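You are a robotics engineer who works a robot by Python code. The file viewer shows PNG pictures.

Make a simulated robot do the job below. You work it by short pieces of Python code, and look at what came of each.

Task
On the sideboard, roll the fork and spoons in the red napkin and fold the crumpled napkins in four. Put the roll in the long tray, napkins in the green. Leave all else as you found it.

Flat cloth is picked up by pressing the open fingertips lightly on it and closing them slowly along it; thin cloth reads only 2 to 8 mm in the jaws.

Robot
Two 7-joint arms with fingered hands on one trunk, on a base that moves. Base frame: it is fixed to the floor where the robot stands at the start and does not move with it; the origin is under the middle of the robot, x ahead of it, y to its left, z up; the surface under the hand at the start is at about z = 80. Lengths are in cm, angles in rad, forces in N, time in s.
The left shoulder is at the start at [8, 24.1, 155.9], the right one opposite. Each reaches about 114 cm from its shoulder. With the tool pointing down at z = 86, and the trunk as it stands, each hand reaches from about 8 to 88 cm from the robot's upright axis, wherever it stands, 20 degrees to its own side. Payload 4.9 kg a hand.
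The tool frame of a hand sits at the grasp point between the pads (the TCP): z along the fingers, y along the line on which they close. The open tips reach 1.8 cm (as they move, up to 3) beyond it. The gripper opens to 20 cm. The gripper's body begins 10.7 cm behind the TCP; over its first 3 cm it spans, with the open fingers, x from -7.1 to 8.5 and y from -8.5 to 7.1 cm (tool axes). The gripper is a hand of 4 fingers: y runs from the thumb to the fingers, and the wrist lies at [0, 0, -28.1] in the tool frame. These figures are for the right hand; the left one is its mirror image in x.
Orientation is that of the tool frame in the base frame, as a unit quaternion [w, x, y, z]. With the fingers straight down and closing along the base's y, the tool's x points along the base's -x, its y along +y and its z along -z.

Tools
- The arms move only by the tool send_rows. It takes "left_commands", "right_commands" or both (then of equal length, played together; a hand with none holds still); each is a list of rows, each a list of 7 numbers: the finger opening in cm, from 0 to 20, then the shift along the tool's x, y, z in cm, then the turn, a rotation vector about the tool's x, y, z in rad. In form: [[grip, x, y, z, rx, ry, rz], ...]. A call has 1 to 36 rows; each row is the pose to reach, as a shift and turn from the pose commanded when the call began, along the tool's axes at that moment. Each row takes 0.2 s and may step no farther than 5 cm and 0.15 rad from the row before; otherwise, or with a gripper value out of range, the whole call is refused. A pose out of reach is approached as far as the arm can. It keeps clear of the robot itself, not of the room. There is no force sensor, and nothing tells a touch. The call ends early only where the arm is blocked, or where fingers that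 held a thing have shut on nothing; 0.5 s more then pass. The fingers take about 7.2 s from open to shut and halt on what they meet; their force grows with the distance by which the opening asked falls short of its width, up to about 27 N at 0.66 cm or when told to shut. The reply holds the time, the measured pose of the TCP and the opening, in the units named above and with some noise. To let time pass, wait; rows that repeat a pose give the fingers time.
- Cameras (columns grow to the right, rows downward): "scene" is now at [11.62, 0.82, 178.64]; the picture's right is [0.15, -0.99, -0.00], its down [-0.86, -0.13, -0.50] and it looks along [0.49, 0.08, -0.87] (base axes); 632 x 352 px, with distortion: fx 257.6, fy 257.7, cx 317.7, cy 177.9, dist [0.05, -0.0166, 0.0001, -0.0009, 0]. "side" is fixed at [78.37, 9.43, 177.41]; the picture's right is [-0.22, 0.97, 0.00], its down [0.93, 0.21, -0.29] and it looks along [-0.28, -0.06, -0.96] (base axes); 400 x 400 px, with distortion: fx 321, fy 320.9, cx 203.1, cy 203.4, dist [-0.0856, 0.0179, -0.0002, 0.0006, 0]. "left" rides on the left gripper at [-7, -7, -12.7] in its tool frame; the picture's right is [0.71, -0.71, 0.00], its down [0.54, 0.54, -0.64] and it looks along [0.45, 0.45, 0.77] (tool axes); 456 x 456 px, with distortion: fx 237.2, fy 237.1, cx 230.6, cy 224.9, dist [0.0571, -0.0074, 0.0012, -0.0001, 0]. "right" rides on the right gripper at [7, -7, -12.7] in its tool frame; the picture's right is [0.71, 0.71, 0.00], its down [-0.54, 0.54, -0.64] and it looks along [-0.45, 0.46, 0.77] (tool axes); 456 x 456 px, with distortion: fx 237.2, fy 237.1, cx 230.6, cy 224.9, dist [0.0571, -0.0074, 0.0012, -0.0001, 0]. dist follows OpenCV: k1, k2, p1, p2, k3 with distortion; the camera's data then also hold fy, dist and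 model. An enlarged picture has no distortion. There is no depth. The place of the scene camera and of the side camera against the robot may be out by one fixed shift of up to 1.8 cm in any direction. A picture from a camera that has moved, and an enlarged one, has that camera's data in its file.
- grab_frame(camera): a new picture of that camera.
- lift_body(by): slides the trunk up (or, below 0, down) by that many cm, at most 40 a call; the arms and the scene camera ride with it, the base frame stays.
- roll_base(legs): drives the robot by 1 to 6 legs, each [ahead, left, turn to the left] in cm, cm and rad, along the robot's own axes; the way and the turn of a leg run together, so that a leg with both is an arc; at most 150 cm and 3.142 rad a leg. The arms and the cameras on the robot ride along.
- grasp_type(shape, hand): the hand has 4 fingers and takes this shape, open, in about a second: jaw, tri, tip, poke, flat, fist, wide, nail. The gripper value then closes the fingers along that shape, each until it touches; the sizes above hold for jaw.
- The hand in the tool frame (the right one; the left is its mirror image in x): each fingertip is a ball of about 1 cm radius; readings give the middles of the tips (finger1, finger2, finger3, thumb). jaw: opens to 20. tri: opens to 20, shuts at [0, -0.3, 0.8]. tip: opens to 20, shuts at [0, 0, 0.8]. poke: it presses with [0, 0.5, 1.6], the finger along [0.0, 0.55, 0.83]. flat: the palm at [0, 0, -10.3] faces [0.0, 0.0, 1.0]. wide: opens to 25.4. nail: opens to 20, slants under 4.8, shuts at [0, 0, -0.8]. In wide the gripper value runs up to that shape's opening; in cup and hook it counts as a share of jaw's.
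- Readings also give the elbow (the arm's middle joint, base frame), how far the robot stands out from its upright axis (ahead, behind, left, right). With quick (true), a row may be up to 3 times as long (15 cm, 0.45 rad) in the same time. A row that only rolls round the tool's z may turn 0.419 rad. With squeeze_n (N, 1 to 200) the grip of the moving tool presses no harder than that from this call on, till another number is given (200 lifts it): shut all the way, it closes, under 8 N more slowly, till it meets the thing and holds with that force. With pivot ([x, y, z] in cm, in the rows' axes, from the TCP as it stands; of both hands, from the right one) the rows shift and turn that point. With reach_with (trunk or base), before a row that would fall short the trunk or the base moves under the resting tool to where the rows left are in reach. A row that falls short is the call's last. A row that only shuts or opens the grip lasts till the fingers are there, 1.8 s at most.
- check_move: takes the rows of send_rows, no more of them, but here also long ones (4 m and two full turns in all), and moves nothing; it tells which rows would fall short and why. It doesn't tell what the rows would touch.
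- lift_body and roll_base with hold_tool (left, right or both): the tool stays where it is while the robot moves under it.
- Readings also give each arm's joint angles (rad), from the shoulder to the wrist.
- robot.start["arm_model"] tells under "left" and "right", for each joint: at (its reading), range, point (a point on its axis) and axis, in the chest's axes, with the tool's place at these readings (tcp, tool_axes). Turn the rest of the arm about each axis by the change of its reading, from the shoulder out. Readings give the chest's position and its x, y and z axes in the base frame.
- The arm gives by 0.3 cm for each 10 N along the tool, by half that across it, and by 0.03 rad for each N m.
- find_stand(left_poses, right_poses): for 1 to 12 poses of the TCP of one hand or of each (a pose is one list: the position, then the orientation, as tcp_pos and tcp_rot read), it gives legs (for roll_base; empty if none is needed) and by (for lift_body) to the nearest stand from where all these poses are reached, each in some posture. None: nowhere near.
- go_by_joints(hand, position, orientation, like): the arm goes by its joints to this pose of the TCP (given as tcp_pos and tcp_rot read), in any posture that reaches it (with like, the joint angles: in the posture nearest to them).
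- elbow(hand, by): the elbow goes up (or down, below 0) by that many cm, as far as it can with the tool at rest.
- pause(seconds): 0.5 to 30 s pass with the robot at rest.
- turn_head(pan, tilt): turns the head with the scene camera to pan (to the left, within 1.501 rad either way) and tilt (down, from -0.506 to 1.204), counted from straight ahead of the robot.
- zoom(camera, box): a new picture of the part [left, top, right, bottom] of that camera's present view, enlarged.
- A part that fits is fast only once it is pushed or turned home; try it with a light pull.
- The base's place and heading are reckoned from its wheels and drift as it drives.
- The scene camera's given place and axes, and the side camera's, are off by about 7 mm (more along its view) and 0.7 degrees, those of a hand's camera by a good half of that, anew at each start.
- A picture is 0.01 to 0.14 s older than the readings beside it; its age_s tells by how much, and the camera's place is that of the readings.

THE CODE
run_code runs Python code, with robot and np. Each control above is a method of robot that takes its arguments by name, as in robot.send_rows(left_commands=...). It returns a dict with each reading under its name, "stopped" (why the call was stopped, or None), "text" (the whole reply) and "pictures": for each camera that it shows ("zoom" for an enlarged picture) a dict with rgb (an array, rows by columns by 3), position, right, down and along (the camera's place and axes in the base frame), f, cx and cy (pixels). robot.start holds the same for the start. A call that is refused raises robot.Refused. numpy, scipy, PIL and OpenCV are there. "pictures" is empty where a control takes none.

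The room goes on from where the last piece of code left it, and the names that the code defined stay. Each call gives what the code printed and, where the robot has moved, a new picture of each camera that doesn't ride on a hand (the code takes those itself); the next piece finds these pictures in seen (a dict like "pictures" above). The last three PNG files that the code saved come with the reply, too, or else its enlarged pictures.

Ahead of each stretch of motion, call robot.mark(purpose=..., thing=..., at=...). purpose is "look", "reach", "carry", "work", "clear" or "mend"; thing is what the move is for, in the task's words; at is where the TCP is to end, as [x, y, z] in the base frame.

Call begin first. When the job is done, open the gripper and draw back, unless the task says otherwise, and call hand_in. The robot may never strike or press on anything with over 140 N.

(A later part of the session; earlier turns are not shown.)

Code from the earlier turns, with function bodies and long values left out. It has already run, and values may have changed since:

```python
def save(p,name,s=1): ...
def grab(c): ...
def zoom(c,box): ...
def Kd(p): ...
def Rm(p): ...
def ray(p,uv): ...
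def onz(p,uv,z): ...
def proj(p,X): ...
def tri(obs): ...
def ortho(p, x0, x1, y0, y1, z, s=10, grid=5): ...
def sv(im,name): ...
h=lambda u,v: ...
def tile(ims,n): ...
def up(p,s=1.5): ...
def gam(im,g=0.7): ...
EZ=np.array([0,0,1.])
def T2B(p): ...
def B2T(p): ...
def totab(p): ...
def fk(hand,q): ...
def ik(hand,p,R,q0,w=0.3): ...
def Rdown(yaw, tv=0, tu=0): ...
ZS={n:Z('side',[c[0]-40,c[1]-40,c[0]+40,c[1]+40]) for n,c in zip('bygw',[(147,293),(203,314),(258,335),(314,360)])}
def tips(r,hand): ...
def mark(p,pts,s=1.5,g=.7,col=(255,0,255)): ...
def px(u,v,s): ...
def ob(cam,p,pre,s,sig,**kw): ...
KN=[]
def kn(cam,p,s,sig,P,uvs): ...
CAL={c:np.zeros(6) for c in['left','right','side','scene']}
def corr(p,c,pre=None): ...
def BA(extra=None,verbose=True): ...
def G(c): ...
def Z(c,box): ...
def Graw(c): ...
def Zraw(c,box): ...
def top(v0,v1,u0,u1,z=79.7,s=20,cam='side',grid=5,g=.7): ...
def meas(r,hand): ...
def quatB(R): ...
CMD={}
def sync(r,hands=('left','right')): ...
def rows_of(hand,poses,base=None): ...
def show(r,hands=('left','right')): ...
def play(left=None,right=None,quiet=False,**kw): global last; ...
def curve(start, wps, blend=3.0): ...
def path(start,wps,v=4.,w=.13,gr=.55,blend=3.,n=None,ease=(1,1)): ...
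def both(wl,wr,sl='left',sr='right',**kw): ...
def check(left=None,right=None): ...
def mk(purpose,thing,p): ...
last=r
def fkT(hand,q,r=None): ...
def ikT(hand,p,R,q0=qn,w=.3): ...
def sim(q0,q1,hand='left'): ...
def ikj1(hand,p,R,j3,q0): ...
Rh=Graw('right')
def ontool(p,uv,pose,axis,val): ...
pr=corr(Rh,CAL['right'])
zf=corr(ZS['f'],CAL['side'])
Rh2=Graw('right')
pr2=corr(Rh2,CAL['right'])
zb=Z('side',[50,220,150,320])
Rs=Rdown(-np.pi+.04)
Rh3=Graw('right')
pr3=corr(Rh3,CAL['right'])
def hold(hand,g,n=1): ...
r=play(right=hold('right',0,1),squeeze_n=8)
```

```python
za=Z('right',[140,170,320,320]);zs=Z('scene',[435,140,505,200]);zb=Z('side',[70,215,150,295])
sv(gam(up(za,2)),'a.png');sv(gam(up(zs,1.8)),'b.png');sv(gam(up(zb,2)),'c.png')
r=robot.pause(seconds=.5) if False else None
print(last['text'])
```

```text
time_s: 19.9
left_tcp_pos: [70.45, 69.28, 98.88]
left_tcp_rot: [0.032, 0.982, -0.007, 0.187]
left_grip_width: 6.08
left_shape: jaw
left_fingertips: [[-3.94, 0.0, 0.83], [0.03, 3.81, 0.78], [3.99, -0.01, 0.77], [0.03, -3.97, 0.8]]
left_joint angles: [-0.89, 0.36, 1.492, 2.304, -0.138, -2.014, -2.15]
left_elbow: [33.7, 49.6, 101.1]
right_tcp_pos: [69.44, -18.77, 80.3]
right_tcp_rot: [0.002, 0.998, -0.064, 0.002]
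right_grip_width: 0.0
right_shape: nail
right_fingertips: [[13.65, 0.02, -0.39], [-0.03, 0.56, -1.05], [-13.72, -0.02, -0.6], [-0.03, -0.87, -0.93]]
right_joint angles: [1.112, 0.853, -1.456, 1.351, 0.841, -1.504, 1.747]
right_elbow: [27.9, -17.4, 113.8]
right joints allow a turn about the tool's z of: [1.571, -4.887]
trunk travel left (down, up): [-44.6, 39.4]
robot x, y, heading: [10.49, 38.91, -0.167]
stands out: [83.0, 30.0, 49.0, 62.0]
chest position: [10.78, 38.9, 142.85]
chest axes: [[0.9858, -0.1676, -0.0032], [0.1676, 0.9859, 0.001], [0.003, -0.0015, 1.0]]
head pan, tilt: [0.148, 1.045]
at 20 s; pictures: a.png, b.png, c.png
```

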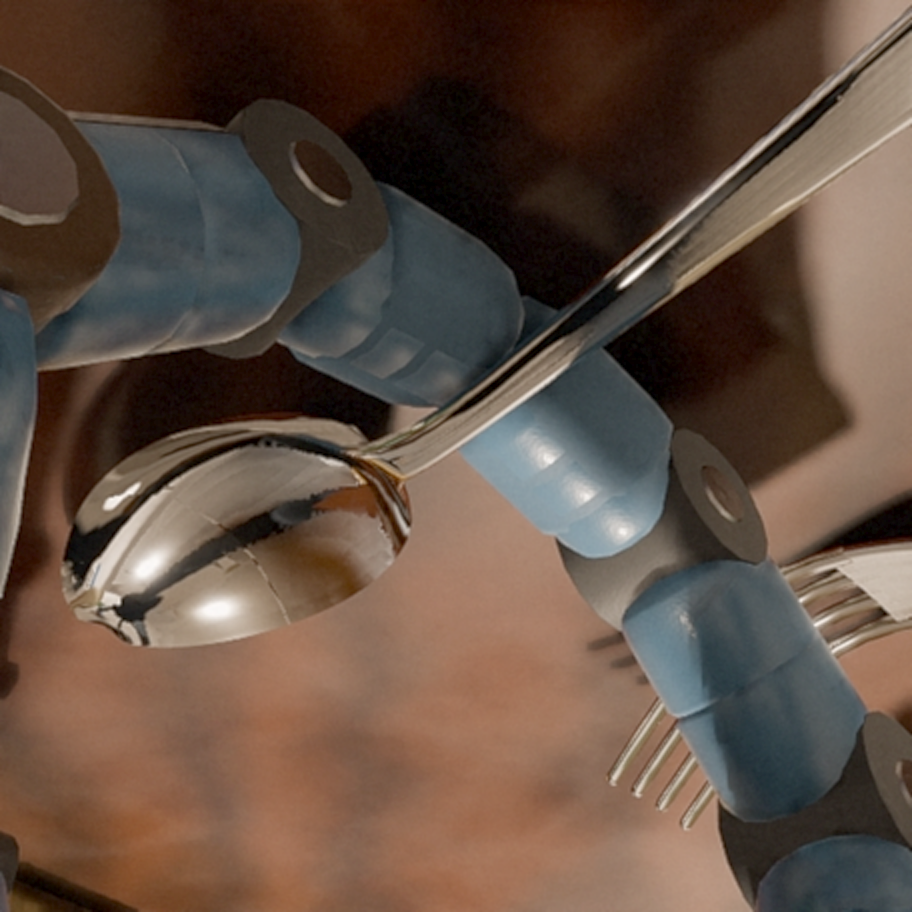

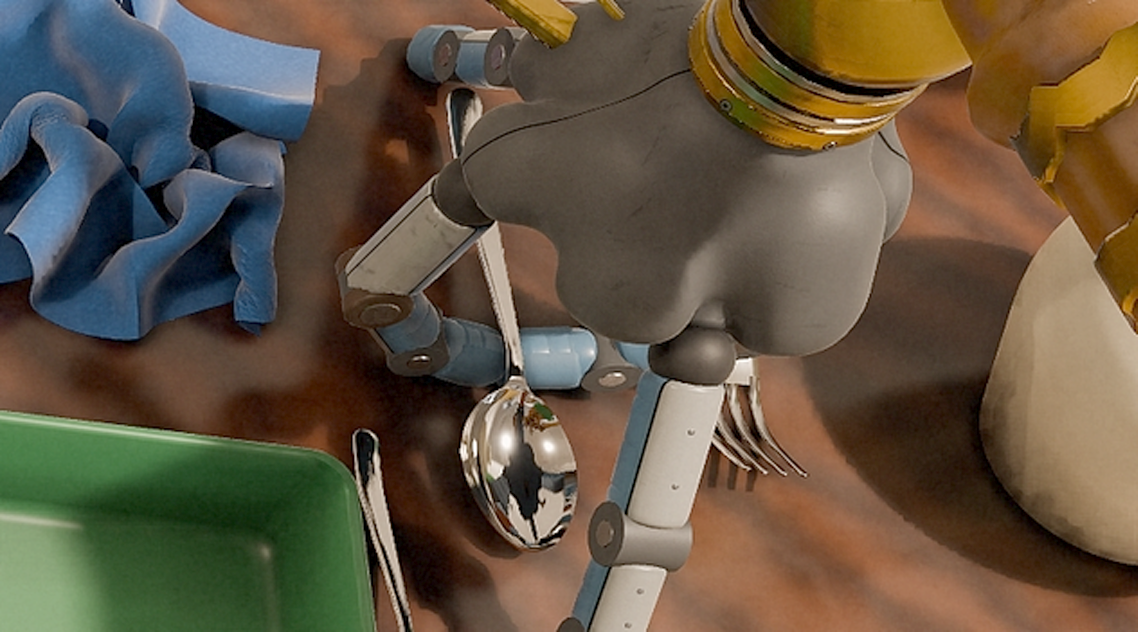

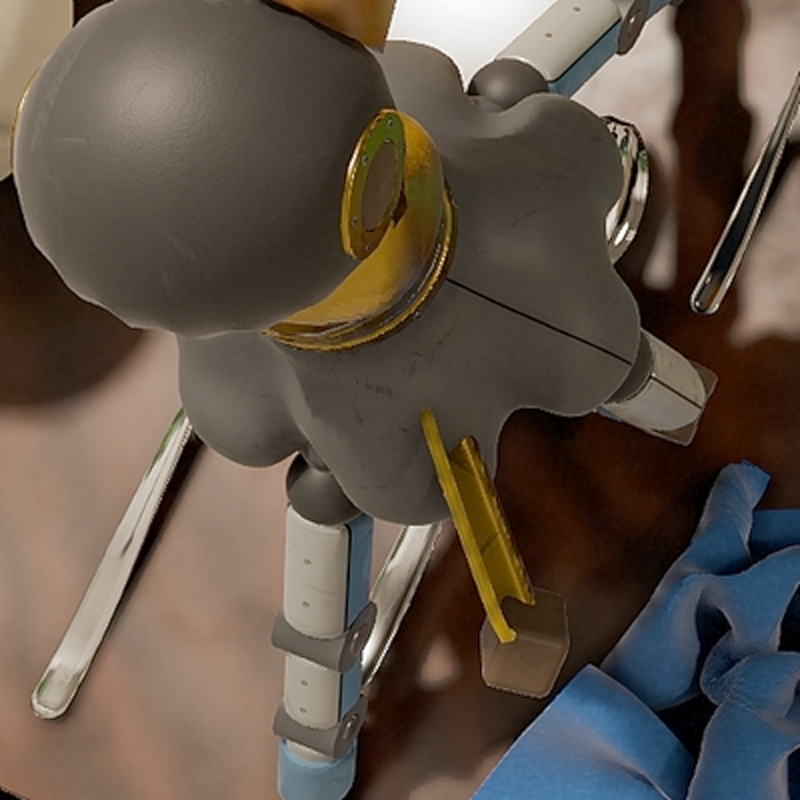

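```python
Lh=G('left');save(Lh,'l.png',2);sv(gam(up(zoom('scene',[140,90,260,190]),1.6)),'b.png')
zh=Z('right',[0,0,456,456])
print('neck',tri([(za,px(372,462,2)),(Z('scene',[435,140,505,200]),px(514,378,1.8))]))
```

```text
neck (array([70.99, -5.02, 83.26]), [0.51, 0.51])
at 20 s; pictures: l.png, b.png
```

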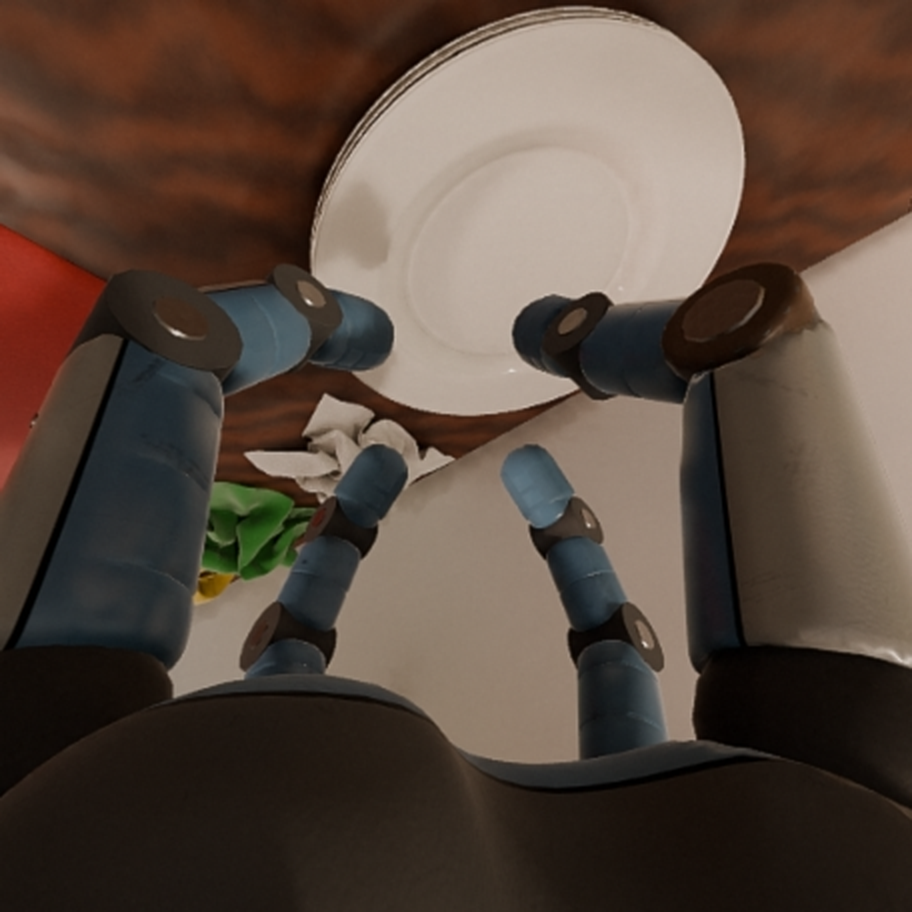

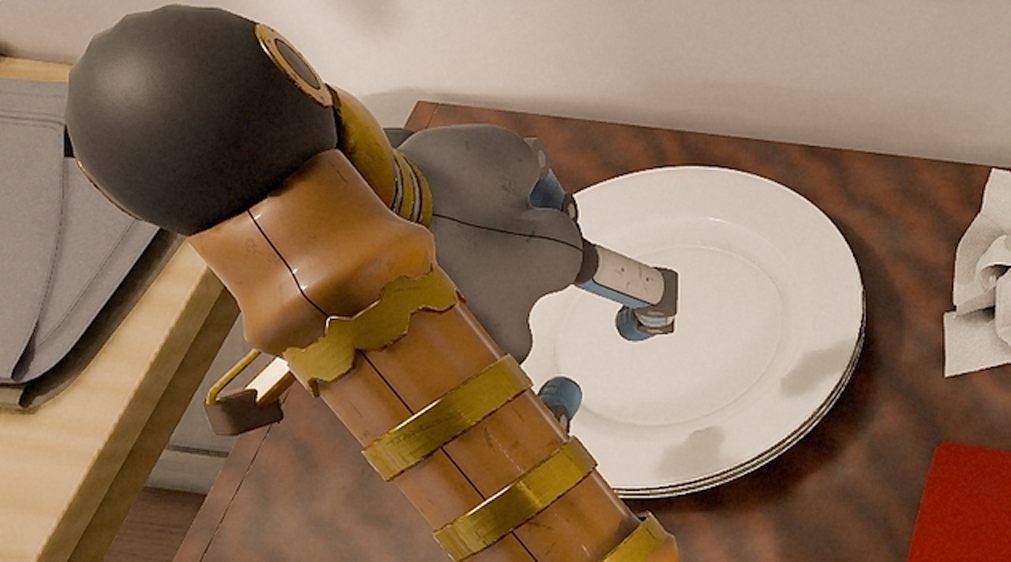

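```python
ps=meas(last,'left')
print('thumb (y-)',[ontool(Lh,px(*uv,2),ps,0,-1.2).round(2) for uv in[(723,310),(573,321)]])
print('x-',[ontool(Lh,px(*uv,2),ps,1,-1.2).round(2) for uv in[(180,318),(311,293)]])
print('y+',[ontool(Lh,px(*uv,2),ps,0,-1.2).round(2) for uv in[(262,636),(317,521)]])
ps=meas(last,'right')
print('nail shut',[ontool(za,px(*uv,2),ps,0,1.2).round(2) for uv in[(20,160),(320,170),(720,492)]])
print('neck in x=0..',[ontool(za,px(*uv,2),ps,1,0).round(2) for uv in[(372,462),(510,380),(700,240),(900,70)]])
sr=Zraw('scene',[255,105,455,245]);sv(gam(up(sr,2)),'a.png')
```

```text
thumb (y-) [array([-1.2 , -7.69, -4.67]), array([-1.2 , -5.23, -1.33])]
x- [array([-7.78, -1.2 , -5.14]), array([-6.3 , -1.2 , -1.45])]
y+ [array([-1.2 ,  7.81, -4.76]), array([-1.2 ,  6.42, -0.81])]
nail shut [array([ 1.2 , -6.22, -4.81]), array([ 1.2 , -3.71, -2.03]), array([ 1.2 ,  2.75, -2.05])]
neck in x=0.. [array([-2.21,  0.  , -1.06]), array([ 0.28,  0.  , -1.44]), array([ 3.15,  0.  , -1.44]), array([ 5.76,  0.  , -1.1 ])]
at 20 s; pictures: a.png
```

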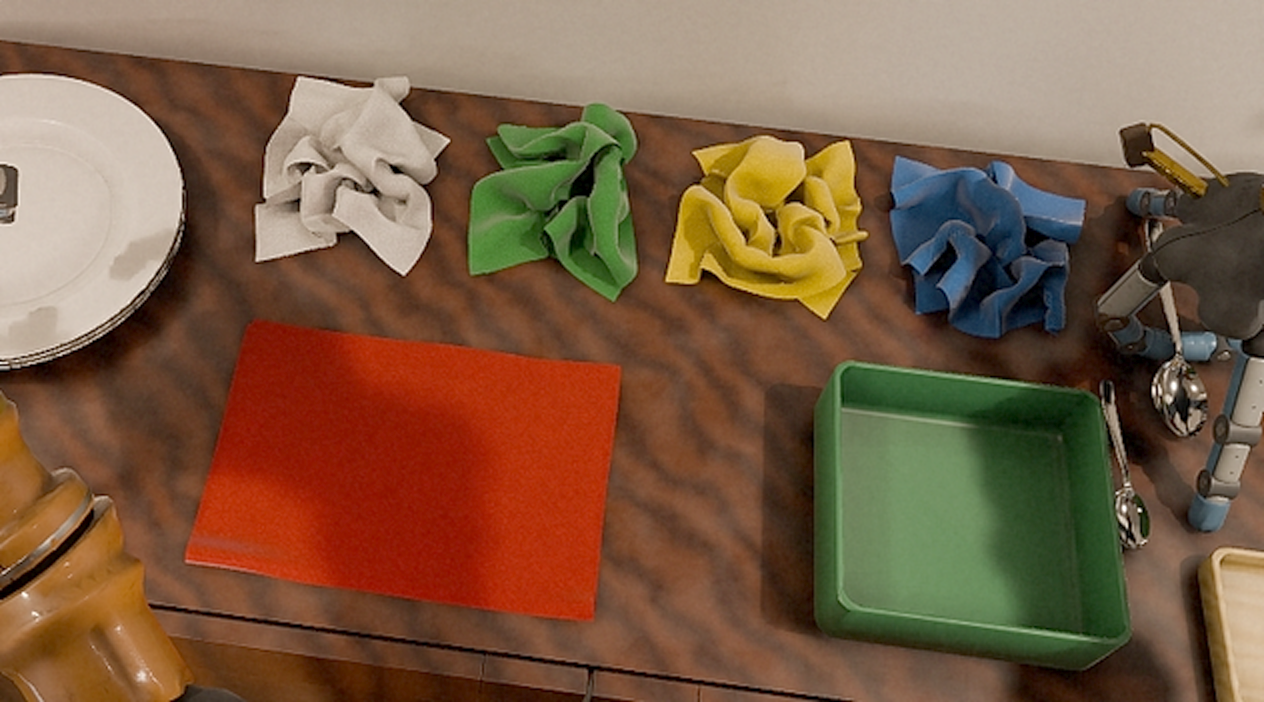

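```python
ob('scene',sr,0,2,1.2,wNL=(255,262),wNR=(404,276),gNL=(470,275),gNR=(613,301),yNL=(666,281),yNR=(825,319),yFR=(848,140),bFL=(897,156),bFR=(1085,200),rFL=(250,322),rFR=(620,366),rNR=(593,619),rNL=(186,561),tE=(1106,381))
ob('right',Rh,0,2,1.2,fE=(818,184),tE=(302,266),fT1=(465,445),fT4=(487,462))
ob('right',Rh2,0,2,1.2,fE=(840,403),fT1=(379,574),fT4=(402,595),bFR=(744,15))
ob('right',Rh3,0,2,1.2,fT1=(520,615),fT4=(551,634))
ob('side',ZS['f'],0,1.5,2,fT1=(304,55),fT4=(266,41))
KN.append(('right',Rh,B2T([0,0,0])*0+np.array([72.93,-8.43,91.09])+Rdown(-np.pi+.05)@np.array([-0.01,-3.29,-0.75]),px(392,390,2),2))
PT=BA()
zs=Z('scene',[435,140,505,200]);rr=G('right')
print('end',tri([(rr,px(682,110,1.5)),(zs,px(462,90,1.8))]))
print('neck',tri([(Z('right',[140,170,320,320]),px(372,462,2)),(zs,px(514,378,1.8))]))
print('tip',tri([(Z('right',[140,170,320,320]),px(78,608,2)),(zs,px(535,549,1.8))]))
```

```text
rms 0.4592123044047497 max 2.0594139767288056
left [ 0.154 -0.    -0.032 -0.008 -0.    -0.002]
right [-0.329 -0.212  0.457 -0.001 -0.     0.004]
side [ 0.141 -0.402  0.678  0.002 -0.007 -0.003]
scene [ 0.431  0.506  0.863 -0.008  0.013  0.003]
[0.315 0.55  0.002]
bFL [87.73 12.9  80.06]
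bFR [85.11 -1.96 80.5 ]
bNL [72.25 11.86 80.25]
fE [ 87.09 -14.75  80.37]
fT1 [ 67.52 -14.19  81.93]
fT4 [ 67.63 -16.1   82.  ]
gNL [70.55 46.2  80.42]
gNR [70.01 35.02 80.3 ]
rFL [64.12 62.13 80.26]
rFR [64.26 34.09 80.25]
rNL [44.55 62.46 80.66]
rNR [44.46 34.44 80.43]
sE [87.83 -7.62 80.29]
tE [68.34 -1.93 80.31]
wNL [69.44 62.91 80.5 ]
wNR [70.   51.34 80.31]
yFR [87.38 17.35 81.72]
yNL [72.24 31.15 80.49]
yNR [70.7  18.86 80.27]
end (array([83.06, -6.59, 81.49]), [0.01, 0.01])
neck (array([70.05, -6.42, 82.16]), [0.02, 0.02])
tip (array([63.81, -6.52, 81.16]), [0.26, 0.26])
at 20 s; pictures: 095_zoom.png, 097_zoom.png, 098_zoom.png
```

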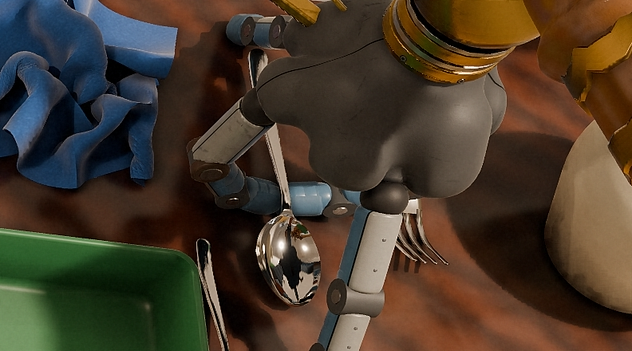

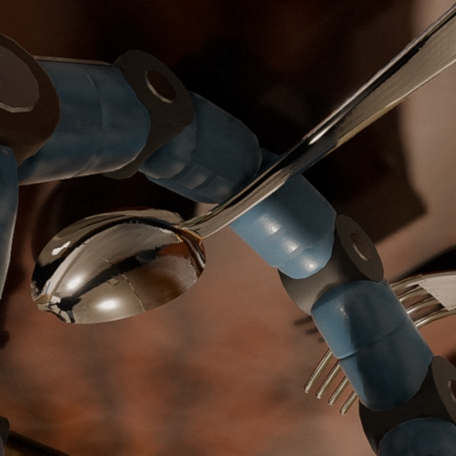

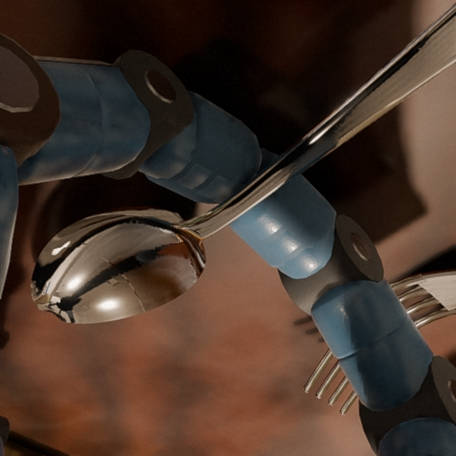

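```python
mk('mend','spoon',(71.7,-6.75,80.6))
r=play(right=[(np.array([71.7,-6.85,80.1]),Rs,1.8)])
r=play(right=[(np.array([71.7,-6.8,80.4]),Rs,1.8),(np.array([71.7,-6.8,80.62]),Rs,1.8)]);print(r['right_fingertips'])
za=Z('right',[140,170,320,320]);zs=Z('scene',[435,140,505,200])
sv(mark(za,tips(last,'right'),2),'a.png');sv(mark(zs,tips(last,'right'),1.8),'b.png')
```

```text
right t 20.9 pos [71.6  -6.74 80.2 ] err [-0.1   0.11  0.1 ] rerr [-0.002 -0.004  0.001] grip 1.79 q [1.112, 0.852, -1.456, 1.351, 0.841, -1.506, 1.747] elb [ 30. -12. 114.]
right t 21.8 pos [71.66 -6.65 80.71] err [-0.04  0.15  0.09] rerr [-0.002 -0.004  0.001] grip 1.83 q [1.112, 0.853, -1.452, 1.361, 0.843, -1.515, 1.752] elb [ 30. -12. 114.]
[[14.59, -0.02, -1.29], [-0.03, 1.9, -0.83], [-14.59, 0.05, -1.33], [0.03, -1.87, -0.77]]
at 22 s; pictures: scene, side, a.png, b.png
```

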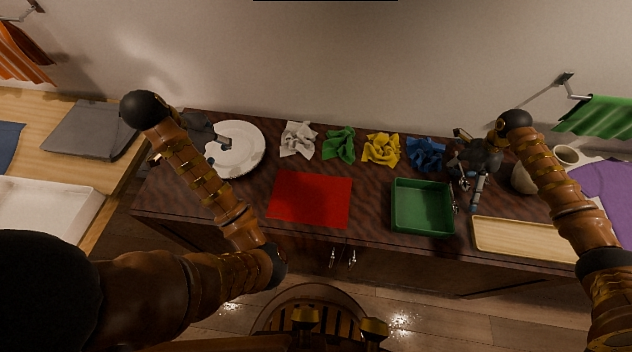

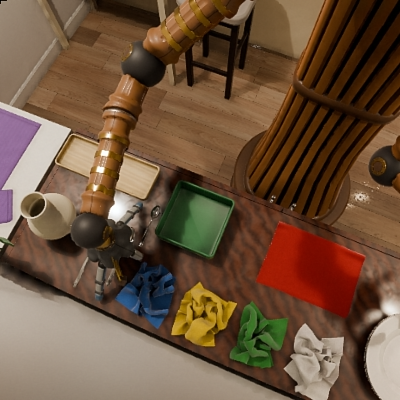

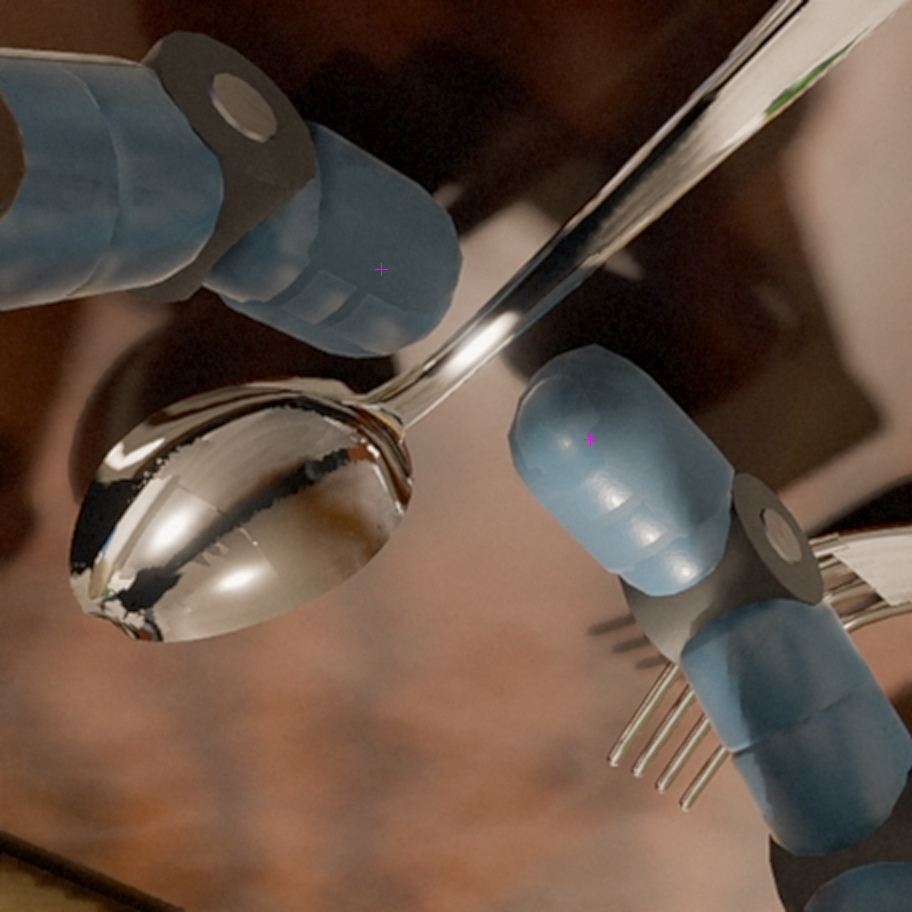

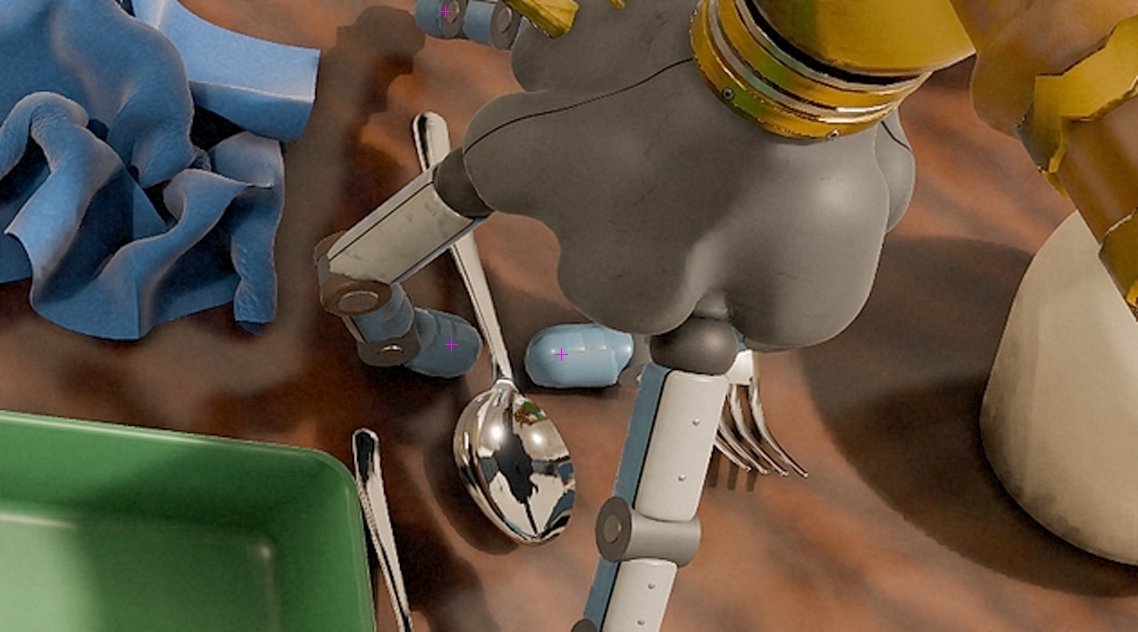

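```python
print('neck',tri([(za,px(385,410,2)),(zs,px(505,381,1.8))]),'tips',tips(last,'right').round(2))
print('end',tri([(G('right'),proj(G('right'),[[82.8,-6.3,80.3]])[0]),(zs,px(428,113,1.8))]))
r=play(right=hold('right',0,1),squeeze_n=8);print(r['right_fingertips'])
za=Z('right',[140,170,320,320]);zs=Z('scene',[435,140,505,200])
sv(mark(za,tips(last,'right'),2),'a.png');sv(mark(zs,tips(last,'right'),1.8),'b.png')
```

```text
neck (array([70.18, -6.32, 81.67]), [0.05, 0.05]) tips [[86.23 -6.03 82.06]
 [71.7  -8.55 81.54]
 [57.08 -7.3  81.98]
 [71.61 -4.78 81.48]]
end (array([82.73, -6.01, 80.39]), [0.21, 0.21])
right t 23.3 pos [71.65 -6.66 80.69] err [-0.05  0.14  0.07] rerr [-0.002 -0.004  0.001] grip 0.08 q [1.112, 0.853, -1.452, 1.36, 0.843, -1.515, 1.751] elb [ 30. -12. 114.]
[[13.17, -0.01, -0.29], [0.0, 0.62, -1.12], [-13.44, -0.03, -0.31], [-0.05, -0.67, -0.97]]
at 23 s; pictures: scene, side, a.png, b.png
```

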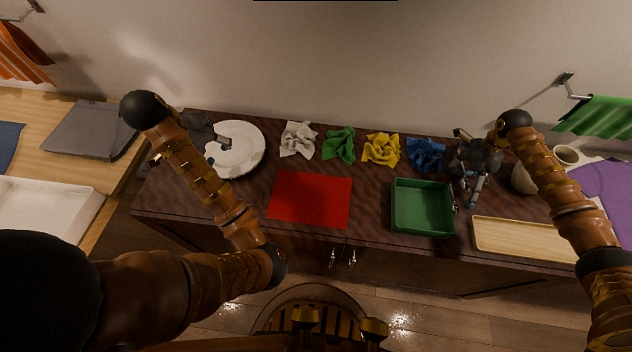

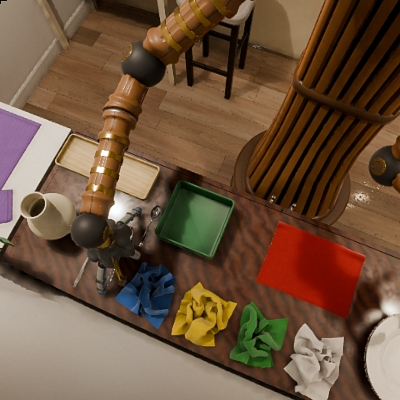

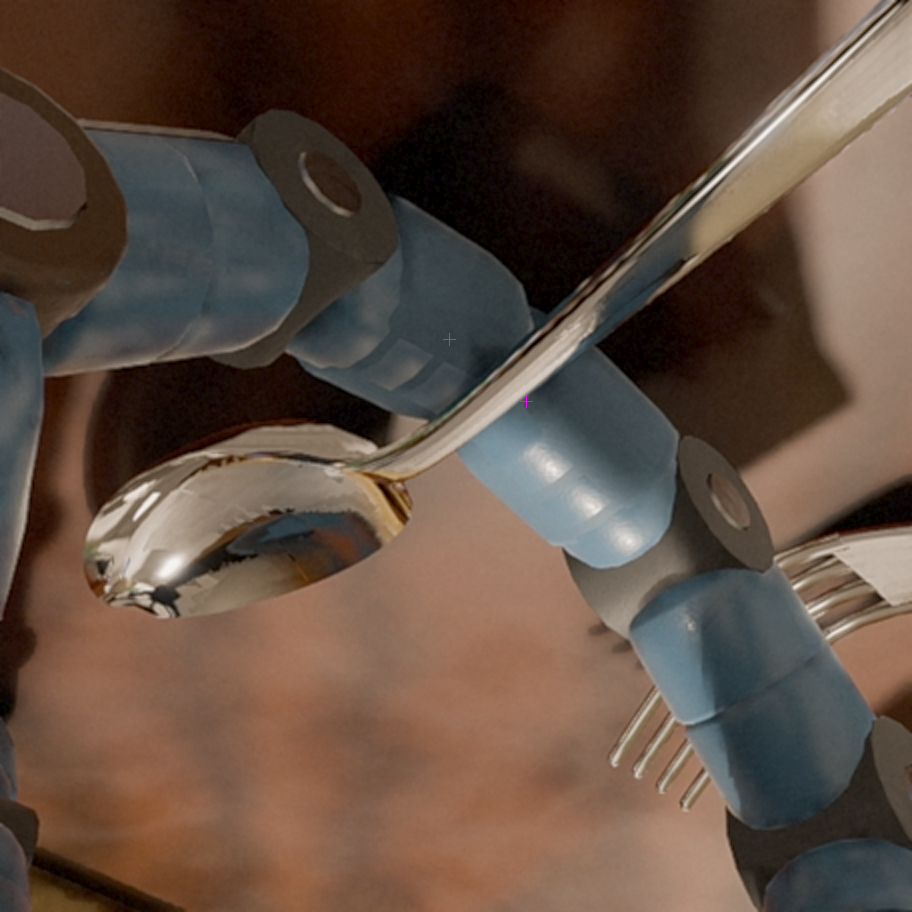

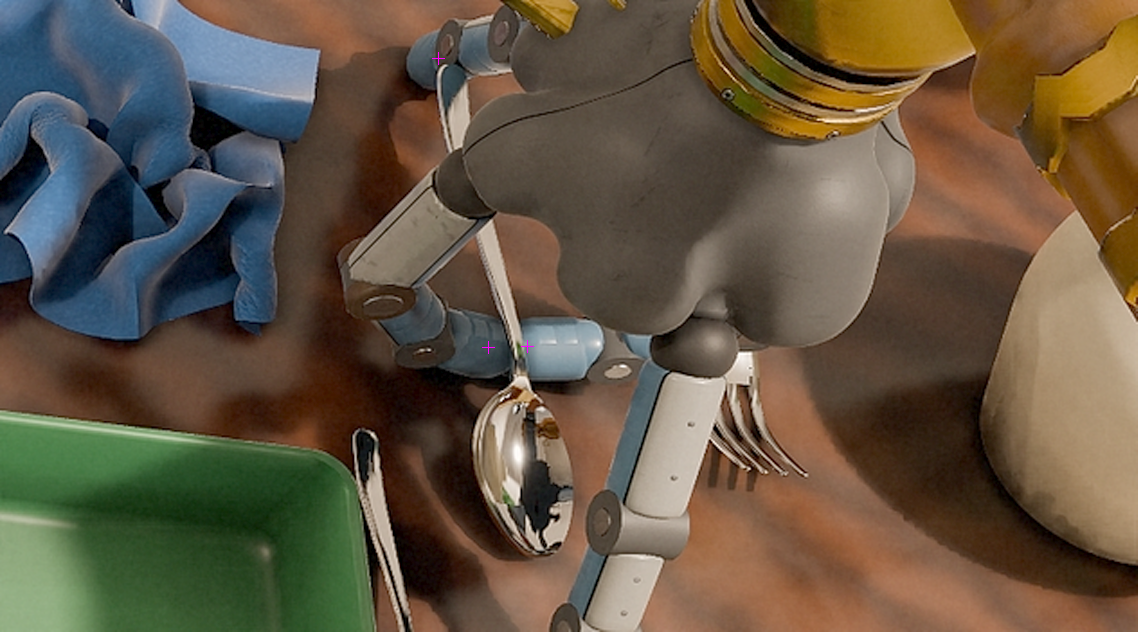

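```python
p0=CMD['right'][0].copy()
r=play(right=[(p0+[0,0,.6],Rs,0),(p0+[0,0,1.3],Rs,0)]);print(r['right_fingertips'])
za=Z('right',[140,170,320,320]);zs=Z('scene',[435,140,505,200])
sv(mark(za,tips(last,'right'),2),'a.png');sv(mark(zs,tips(last,'right'),1.8),'b.png')
```

```text
right t 24.5 pos [71.62 -6.73 82.01] err [-0.08  0.07  0.09] rerr [-0.004 -0.004  0.001] grip 0.0 q [1.121, 0.86, -1.442, 1.388, 0.846, -1.541, 1.758] elb [ 30. -13. 114.]
[[11.59, 0.0, 0.7], [0.04, 0.68, -1.04], [-11.72, -0.02, 0.62], [0.0, -0.96, -0.87]]
at 24 s; pictures: scene, side, a.png, b.png
```

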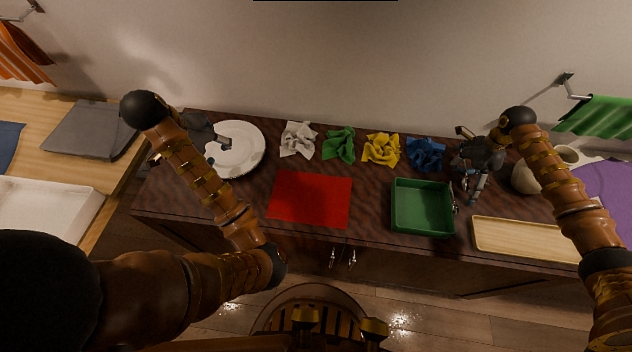

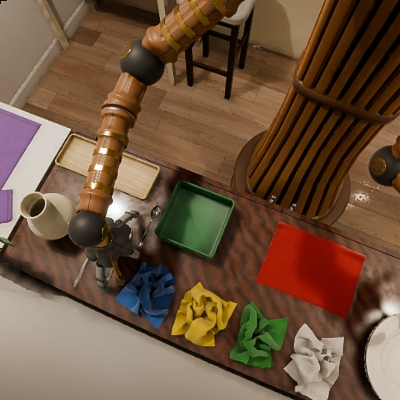

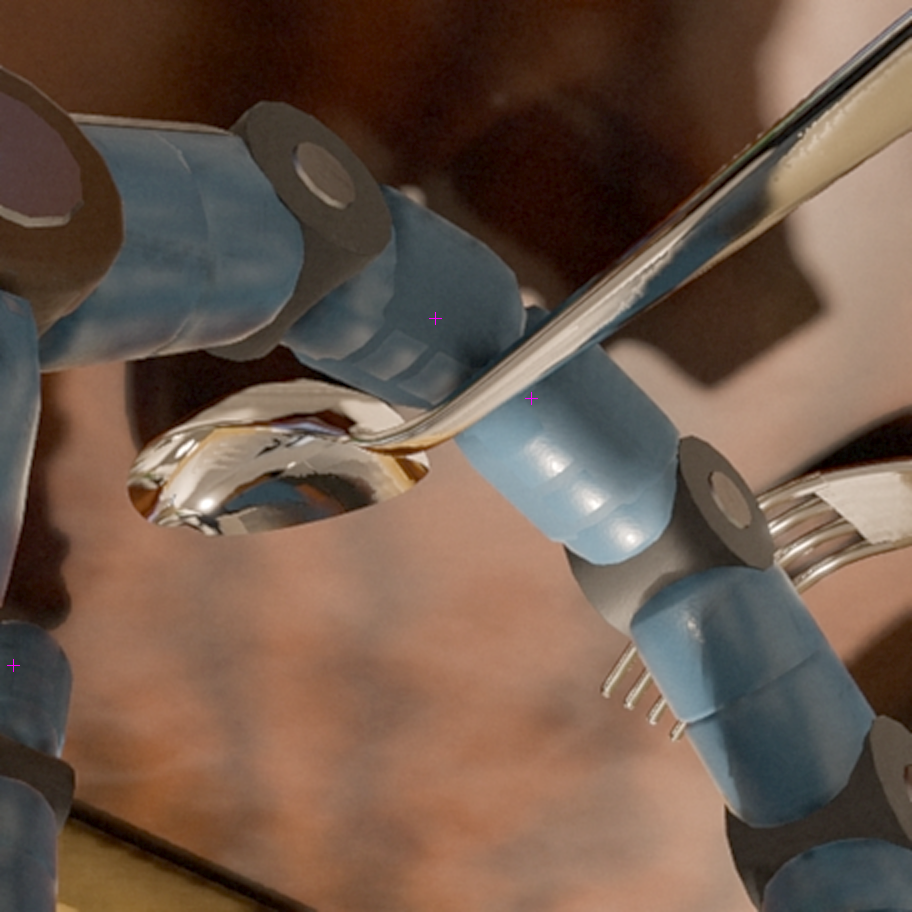

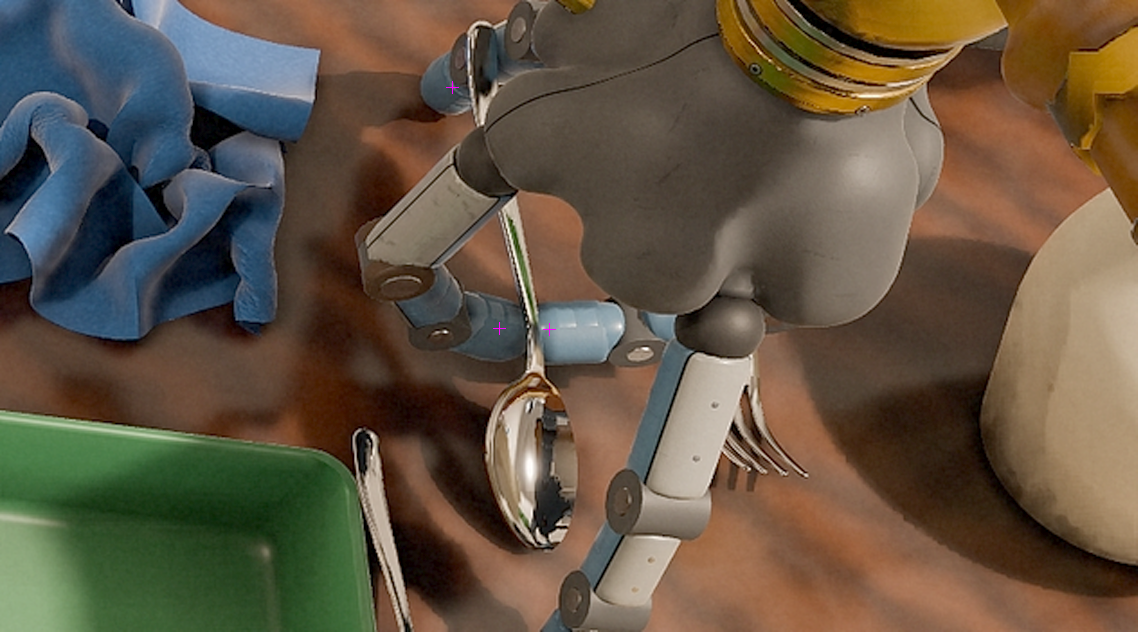

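```python
r=play(right=[(p0+[0,0,.5],Rs,0),(p0+[0,0,-.2],Rs,0)],quiet=True)
r=play(right=hold('right',2.3),quiet=True)
r=play(right=path('right',[((74.4,-6.55,80.8),Rs,2.3)],v=1.5));print(r['right_fingertips'])
za=Z('right',[130,120,370,360]);zs=Z('scene',[435,135,505,195]);zb=Z('side',[70,215,150,295])
sv(mark(za,tips(last,'right'),2),'a.png');sv(mark(zs,tips(last,'right'),1.8),'b.png');sv(mark(zb,tips(last,'right'),2),'c.png')
```

```text
right t 27.6 pos [74.36 -6.4  80.92] err [-0.04  0.15  0.12] rerr [-0.002 -0.002  0.001] grip 2.26 q [1.03, 0.883, -1.414, 1.271, 0.866, -1.494, 1.738] elb [ 33. -12. 115.]
[[14.57, -0.02, -1.34], [-0.01, 2.1, -0.81], [-14.65, 0.07, -1.21], [-0.03, -2.07, -0.88]]
at 28 s; pictures: scene, side, a.png, b.png, c.png
```

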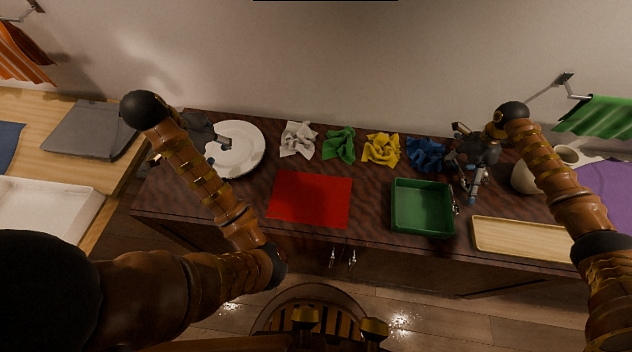

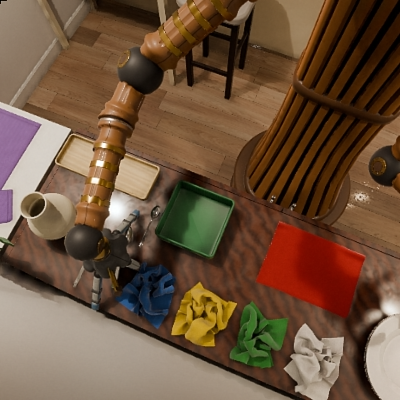

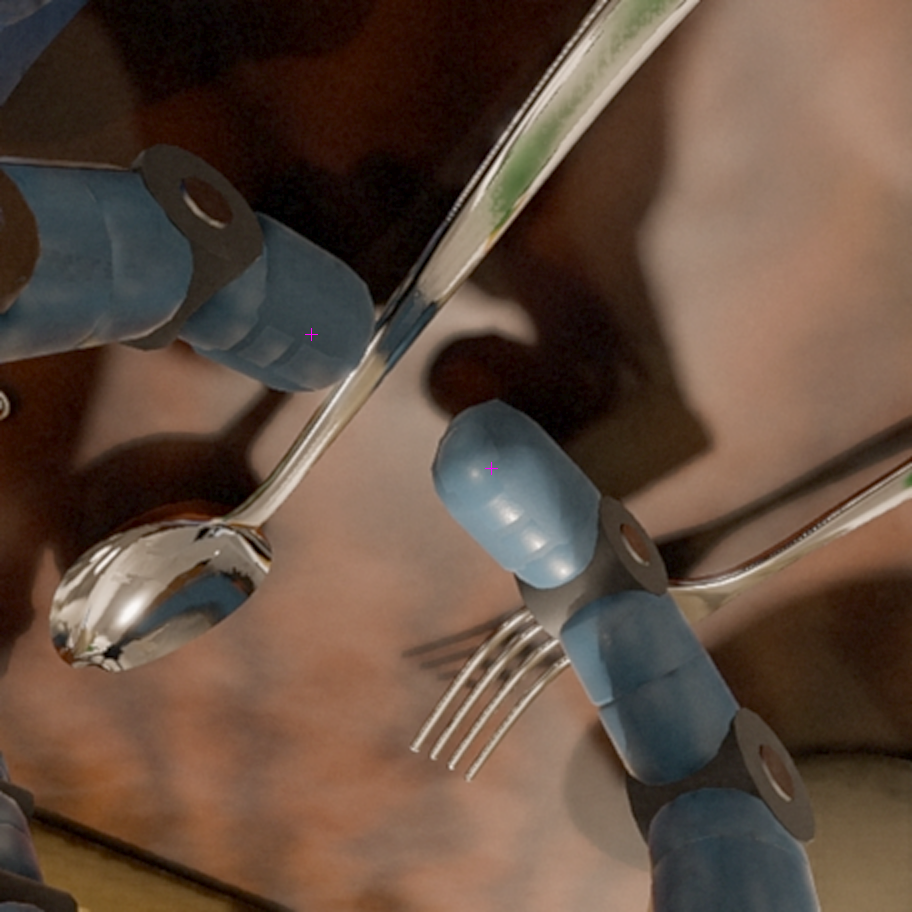

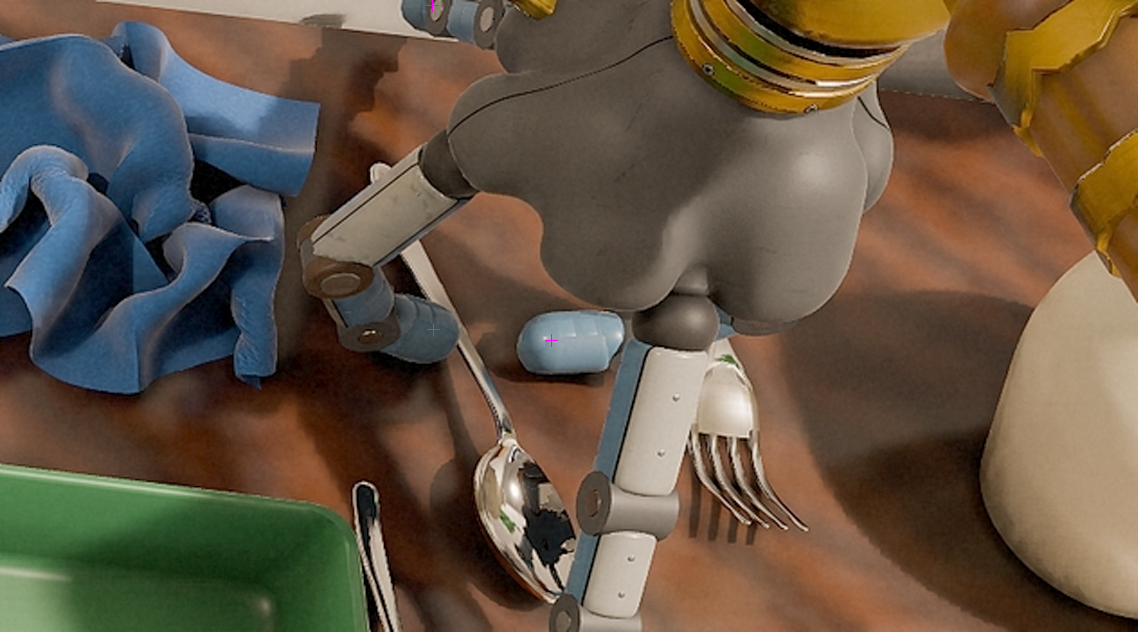

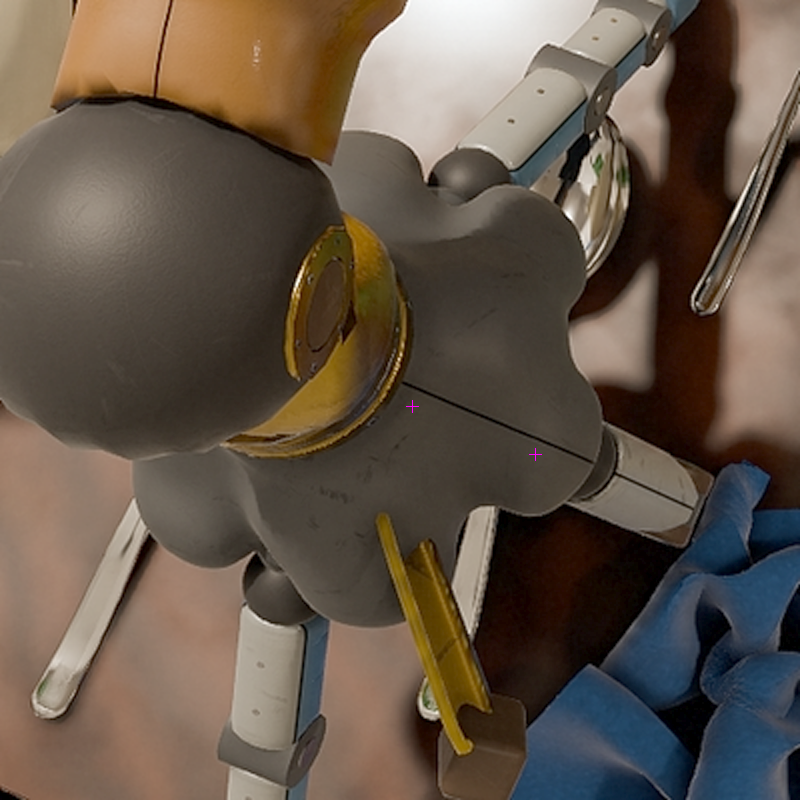

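```python
J=tri([(za,px(240,522,2)),(zs,px(507,437,1.8))]);print('junction',J)
E=onz(zs,px(378,165,1.8),80.35);E2=onz(zb,px(428,718,2),80.35);print('end',E,E2)
A=J[0];B=(E+E2)/2;d=(B-A)*[1,1,0];d/=np.linalg.norm(d);nrm=np.cross(EZ,d);print('dir',np.arctan2(d[1],d[0]))
def onplane(p,uv,A,n):
    o,v=ray(p,uv);return o+v*((A-o)@n)/(v@n)
for uv in [(300,460),(350,392),(420,300),(470,230),(560,115),(640,10)]: print(onplane(za,px(*uv,2),A,nrm).round(2))
for uv in [(497,405),(475,360),(440,300),(415,255)]: print('s',onplane(zs,px(*uv,1.8),A,nrm).round(2))
```

```text
junction (array([70.13, -6.47, 81.64]), [0.02, 0.02])
end [82.45328795 -3.92314254 80.35      ] [82.54840527 -4.1281641  80.35      ]
dir 0.1950764891913761
[72.19 -6.06 81.79]
[73.66 -5.77 81.43]
[75.56 -5.4  81.04]
[76.82 -5.15 80.68]
[78.88 -4.74 80.35]
[80.53 -4.41 80.02]
s [71.36 -6.23 81.71]
s [73.34 -5.84 81.46]
s [76.25 -5.26 80.81]
s [78.46 -4.82 80.37]
at 28 s; pictures: none, as the robot has not moved
```

```python
Rs=Rdown(-np.pi+.195)
r=play(right=path('right',[((75.0,-5.65,80.28),Rs,2.3)],v=.6,w=.06),quiet=True)
r=play(right=hold('right',0,1),squeeze_n=5);print(r['right_fingertips'])
za=Z('right',[130,120,370,360]);zs=Z('scene',[435,135,505,195])
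sv(mark(za,tips(last,'right'),2),'a.png');sv(mark(zs,tips(last,'right'),1.8),'b.png')
```

```text
right t 30.6 pos [74.95 -5.49 80.47] err [-0.05  0.16  0.19] rerr [ 0.002  0.    -0.002] grip 0.43 q [1.005, 0.894, -1.424, 1.244, 0.885, -1.475, 1.6] elb [ 34. -11. 115.]
[[13.4, 0.01, -0.47], [-0.05, 1.16, -0.76], [-13.56, 0.06, -0.41], [0.03, -1.21, -0.77]]
at 31 s; pictures: scene, side, a.png, b.png
```

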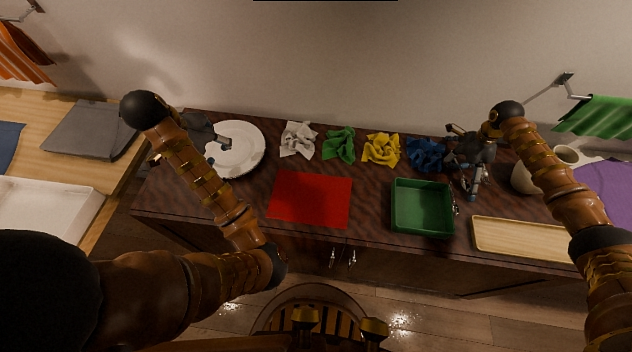

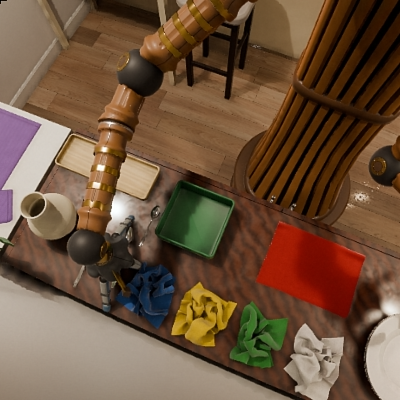

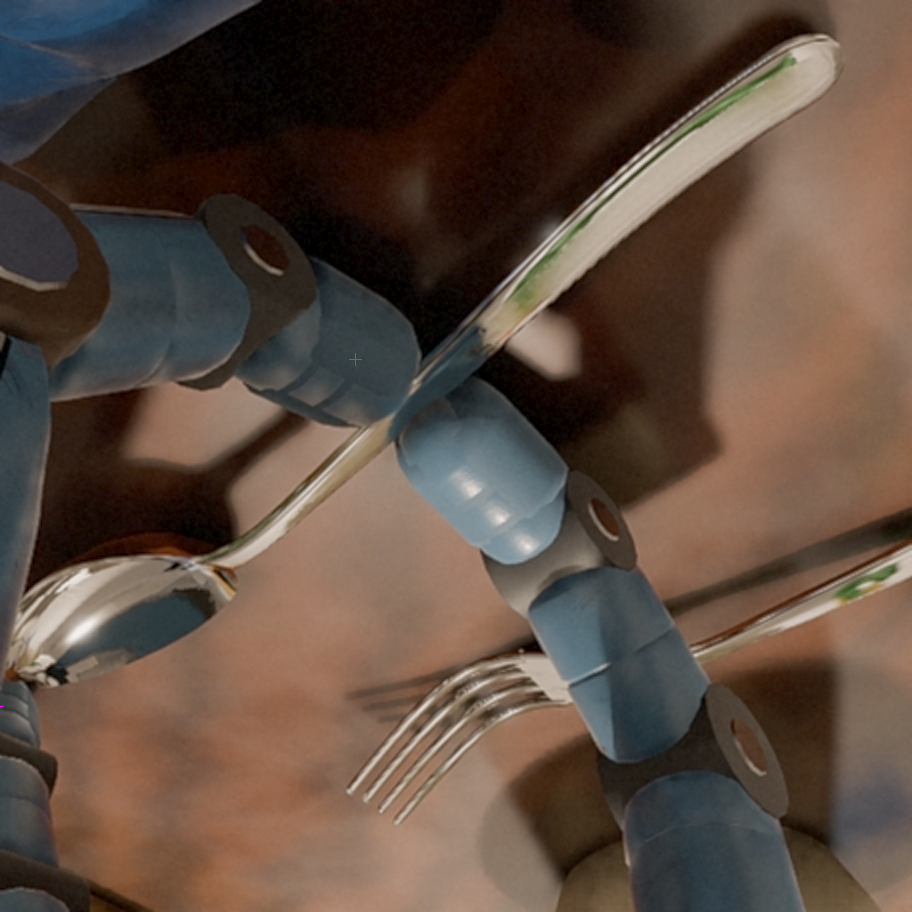

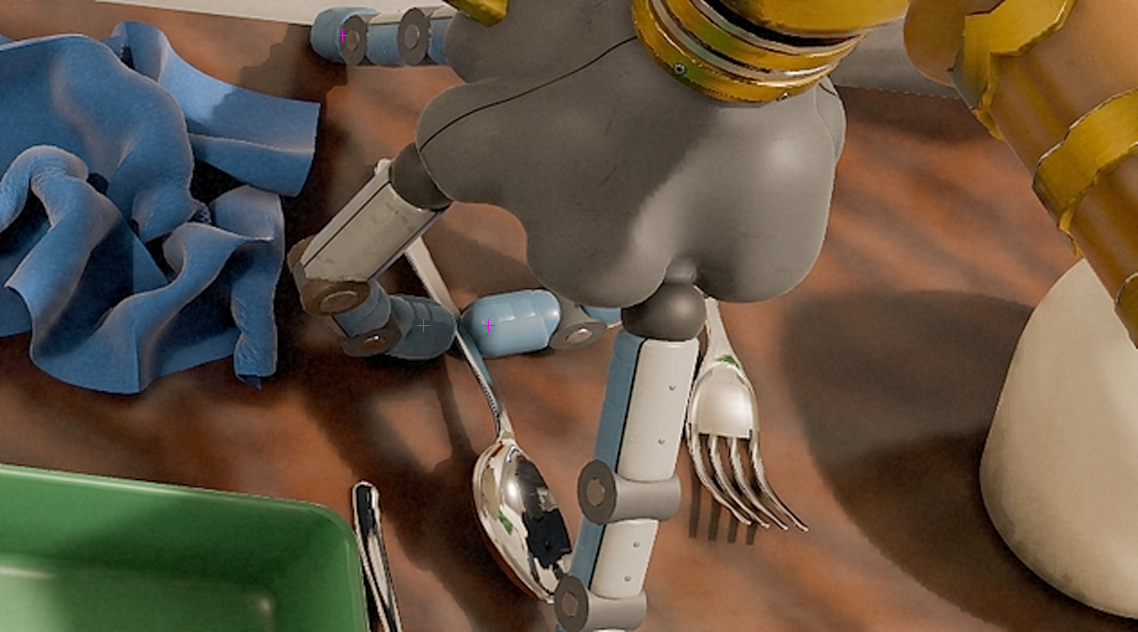

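```python
mk('carry','spoon',(50.3,48,81))
p0=CMD['right'][0].copy()
r=play(right=[(p0+[0,0,z],Rs,0.1) for z in(.6,1.4,2.2,3.0)]);print(r['right_fingertips'])
za=Z('right',[90,100,370,380]);zs=Z('scene',[435,130,515,205])
sv(mark(za,tips(last,'right'),2),'a.png');sv(mark(zs,tips(last,'right'),1.8),'b.png')
```

```text
right t 31.9 pos [74.9  -5.52 83.42] err [-0.1   0.13  0.14] rerr [ 0.002  0.    -0.002] grip 0.23 q [1.025, 0.918, -1.421, 1.306, 0.904, -1.524, 1.625] elb [ 34. -12. 116.]
[[13.01, -0.07, 0.04], [0.0, 0.96, -0.88], [-12.79, 0.06, 0.13], [-0.04, -0.98, -0.87]]
at 32 s; pictures: scene, side, a.png, b.png
```

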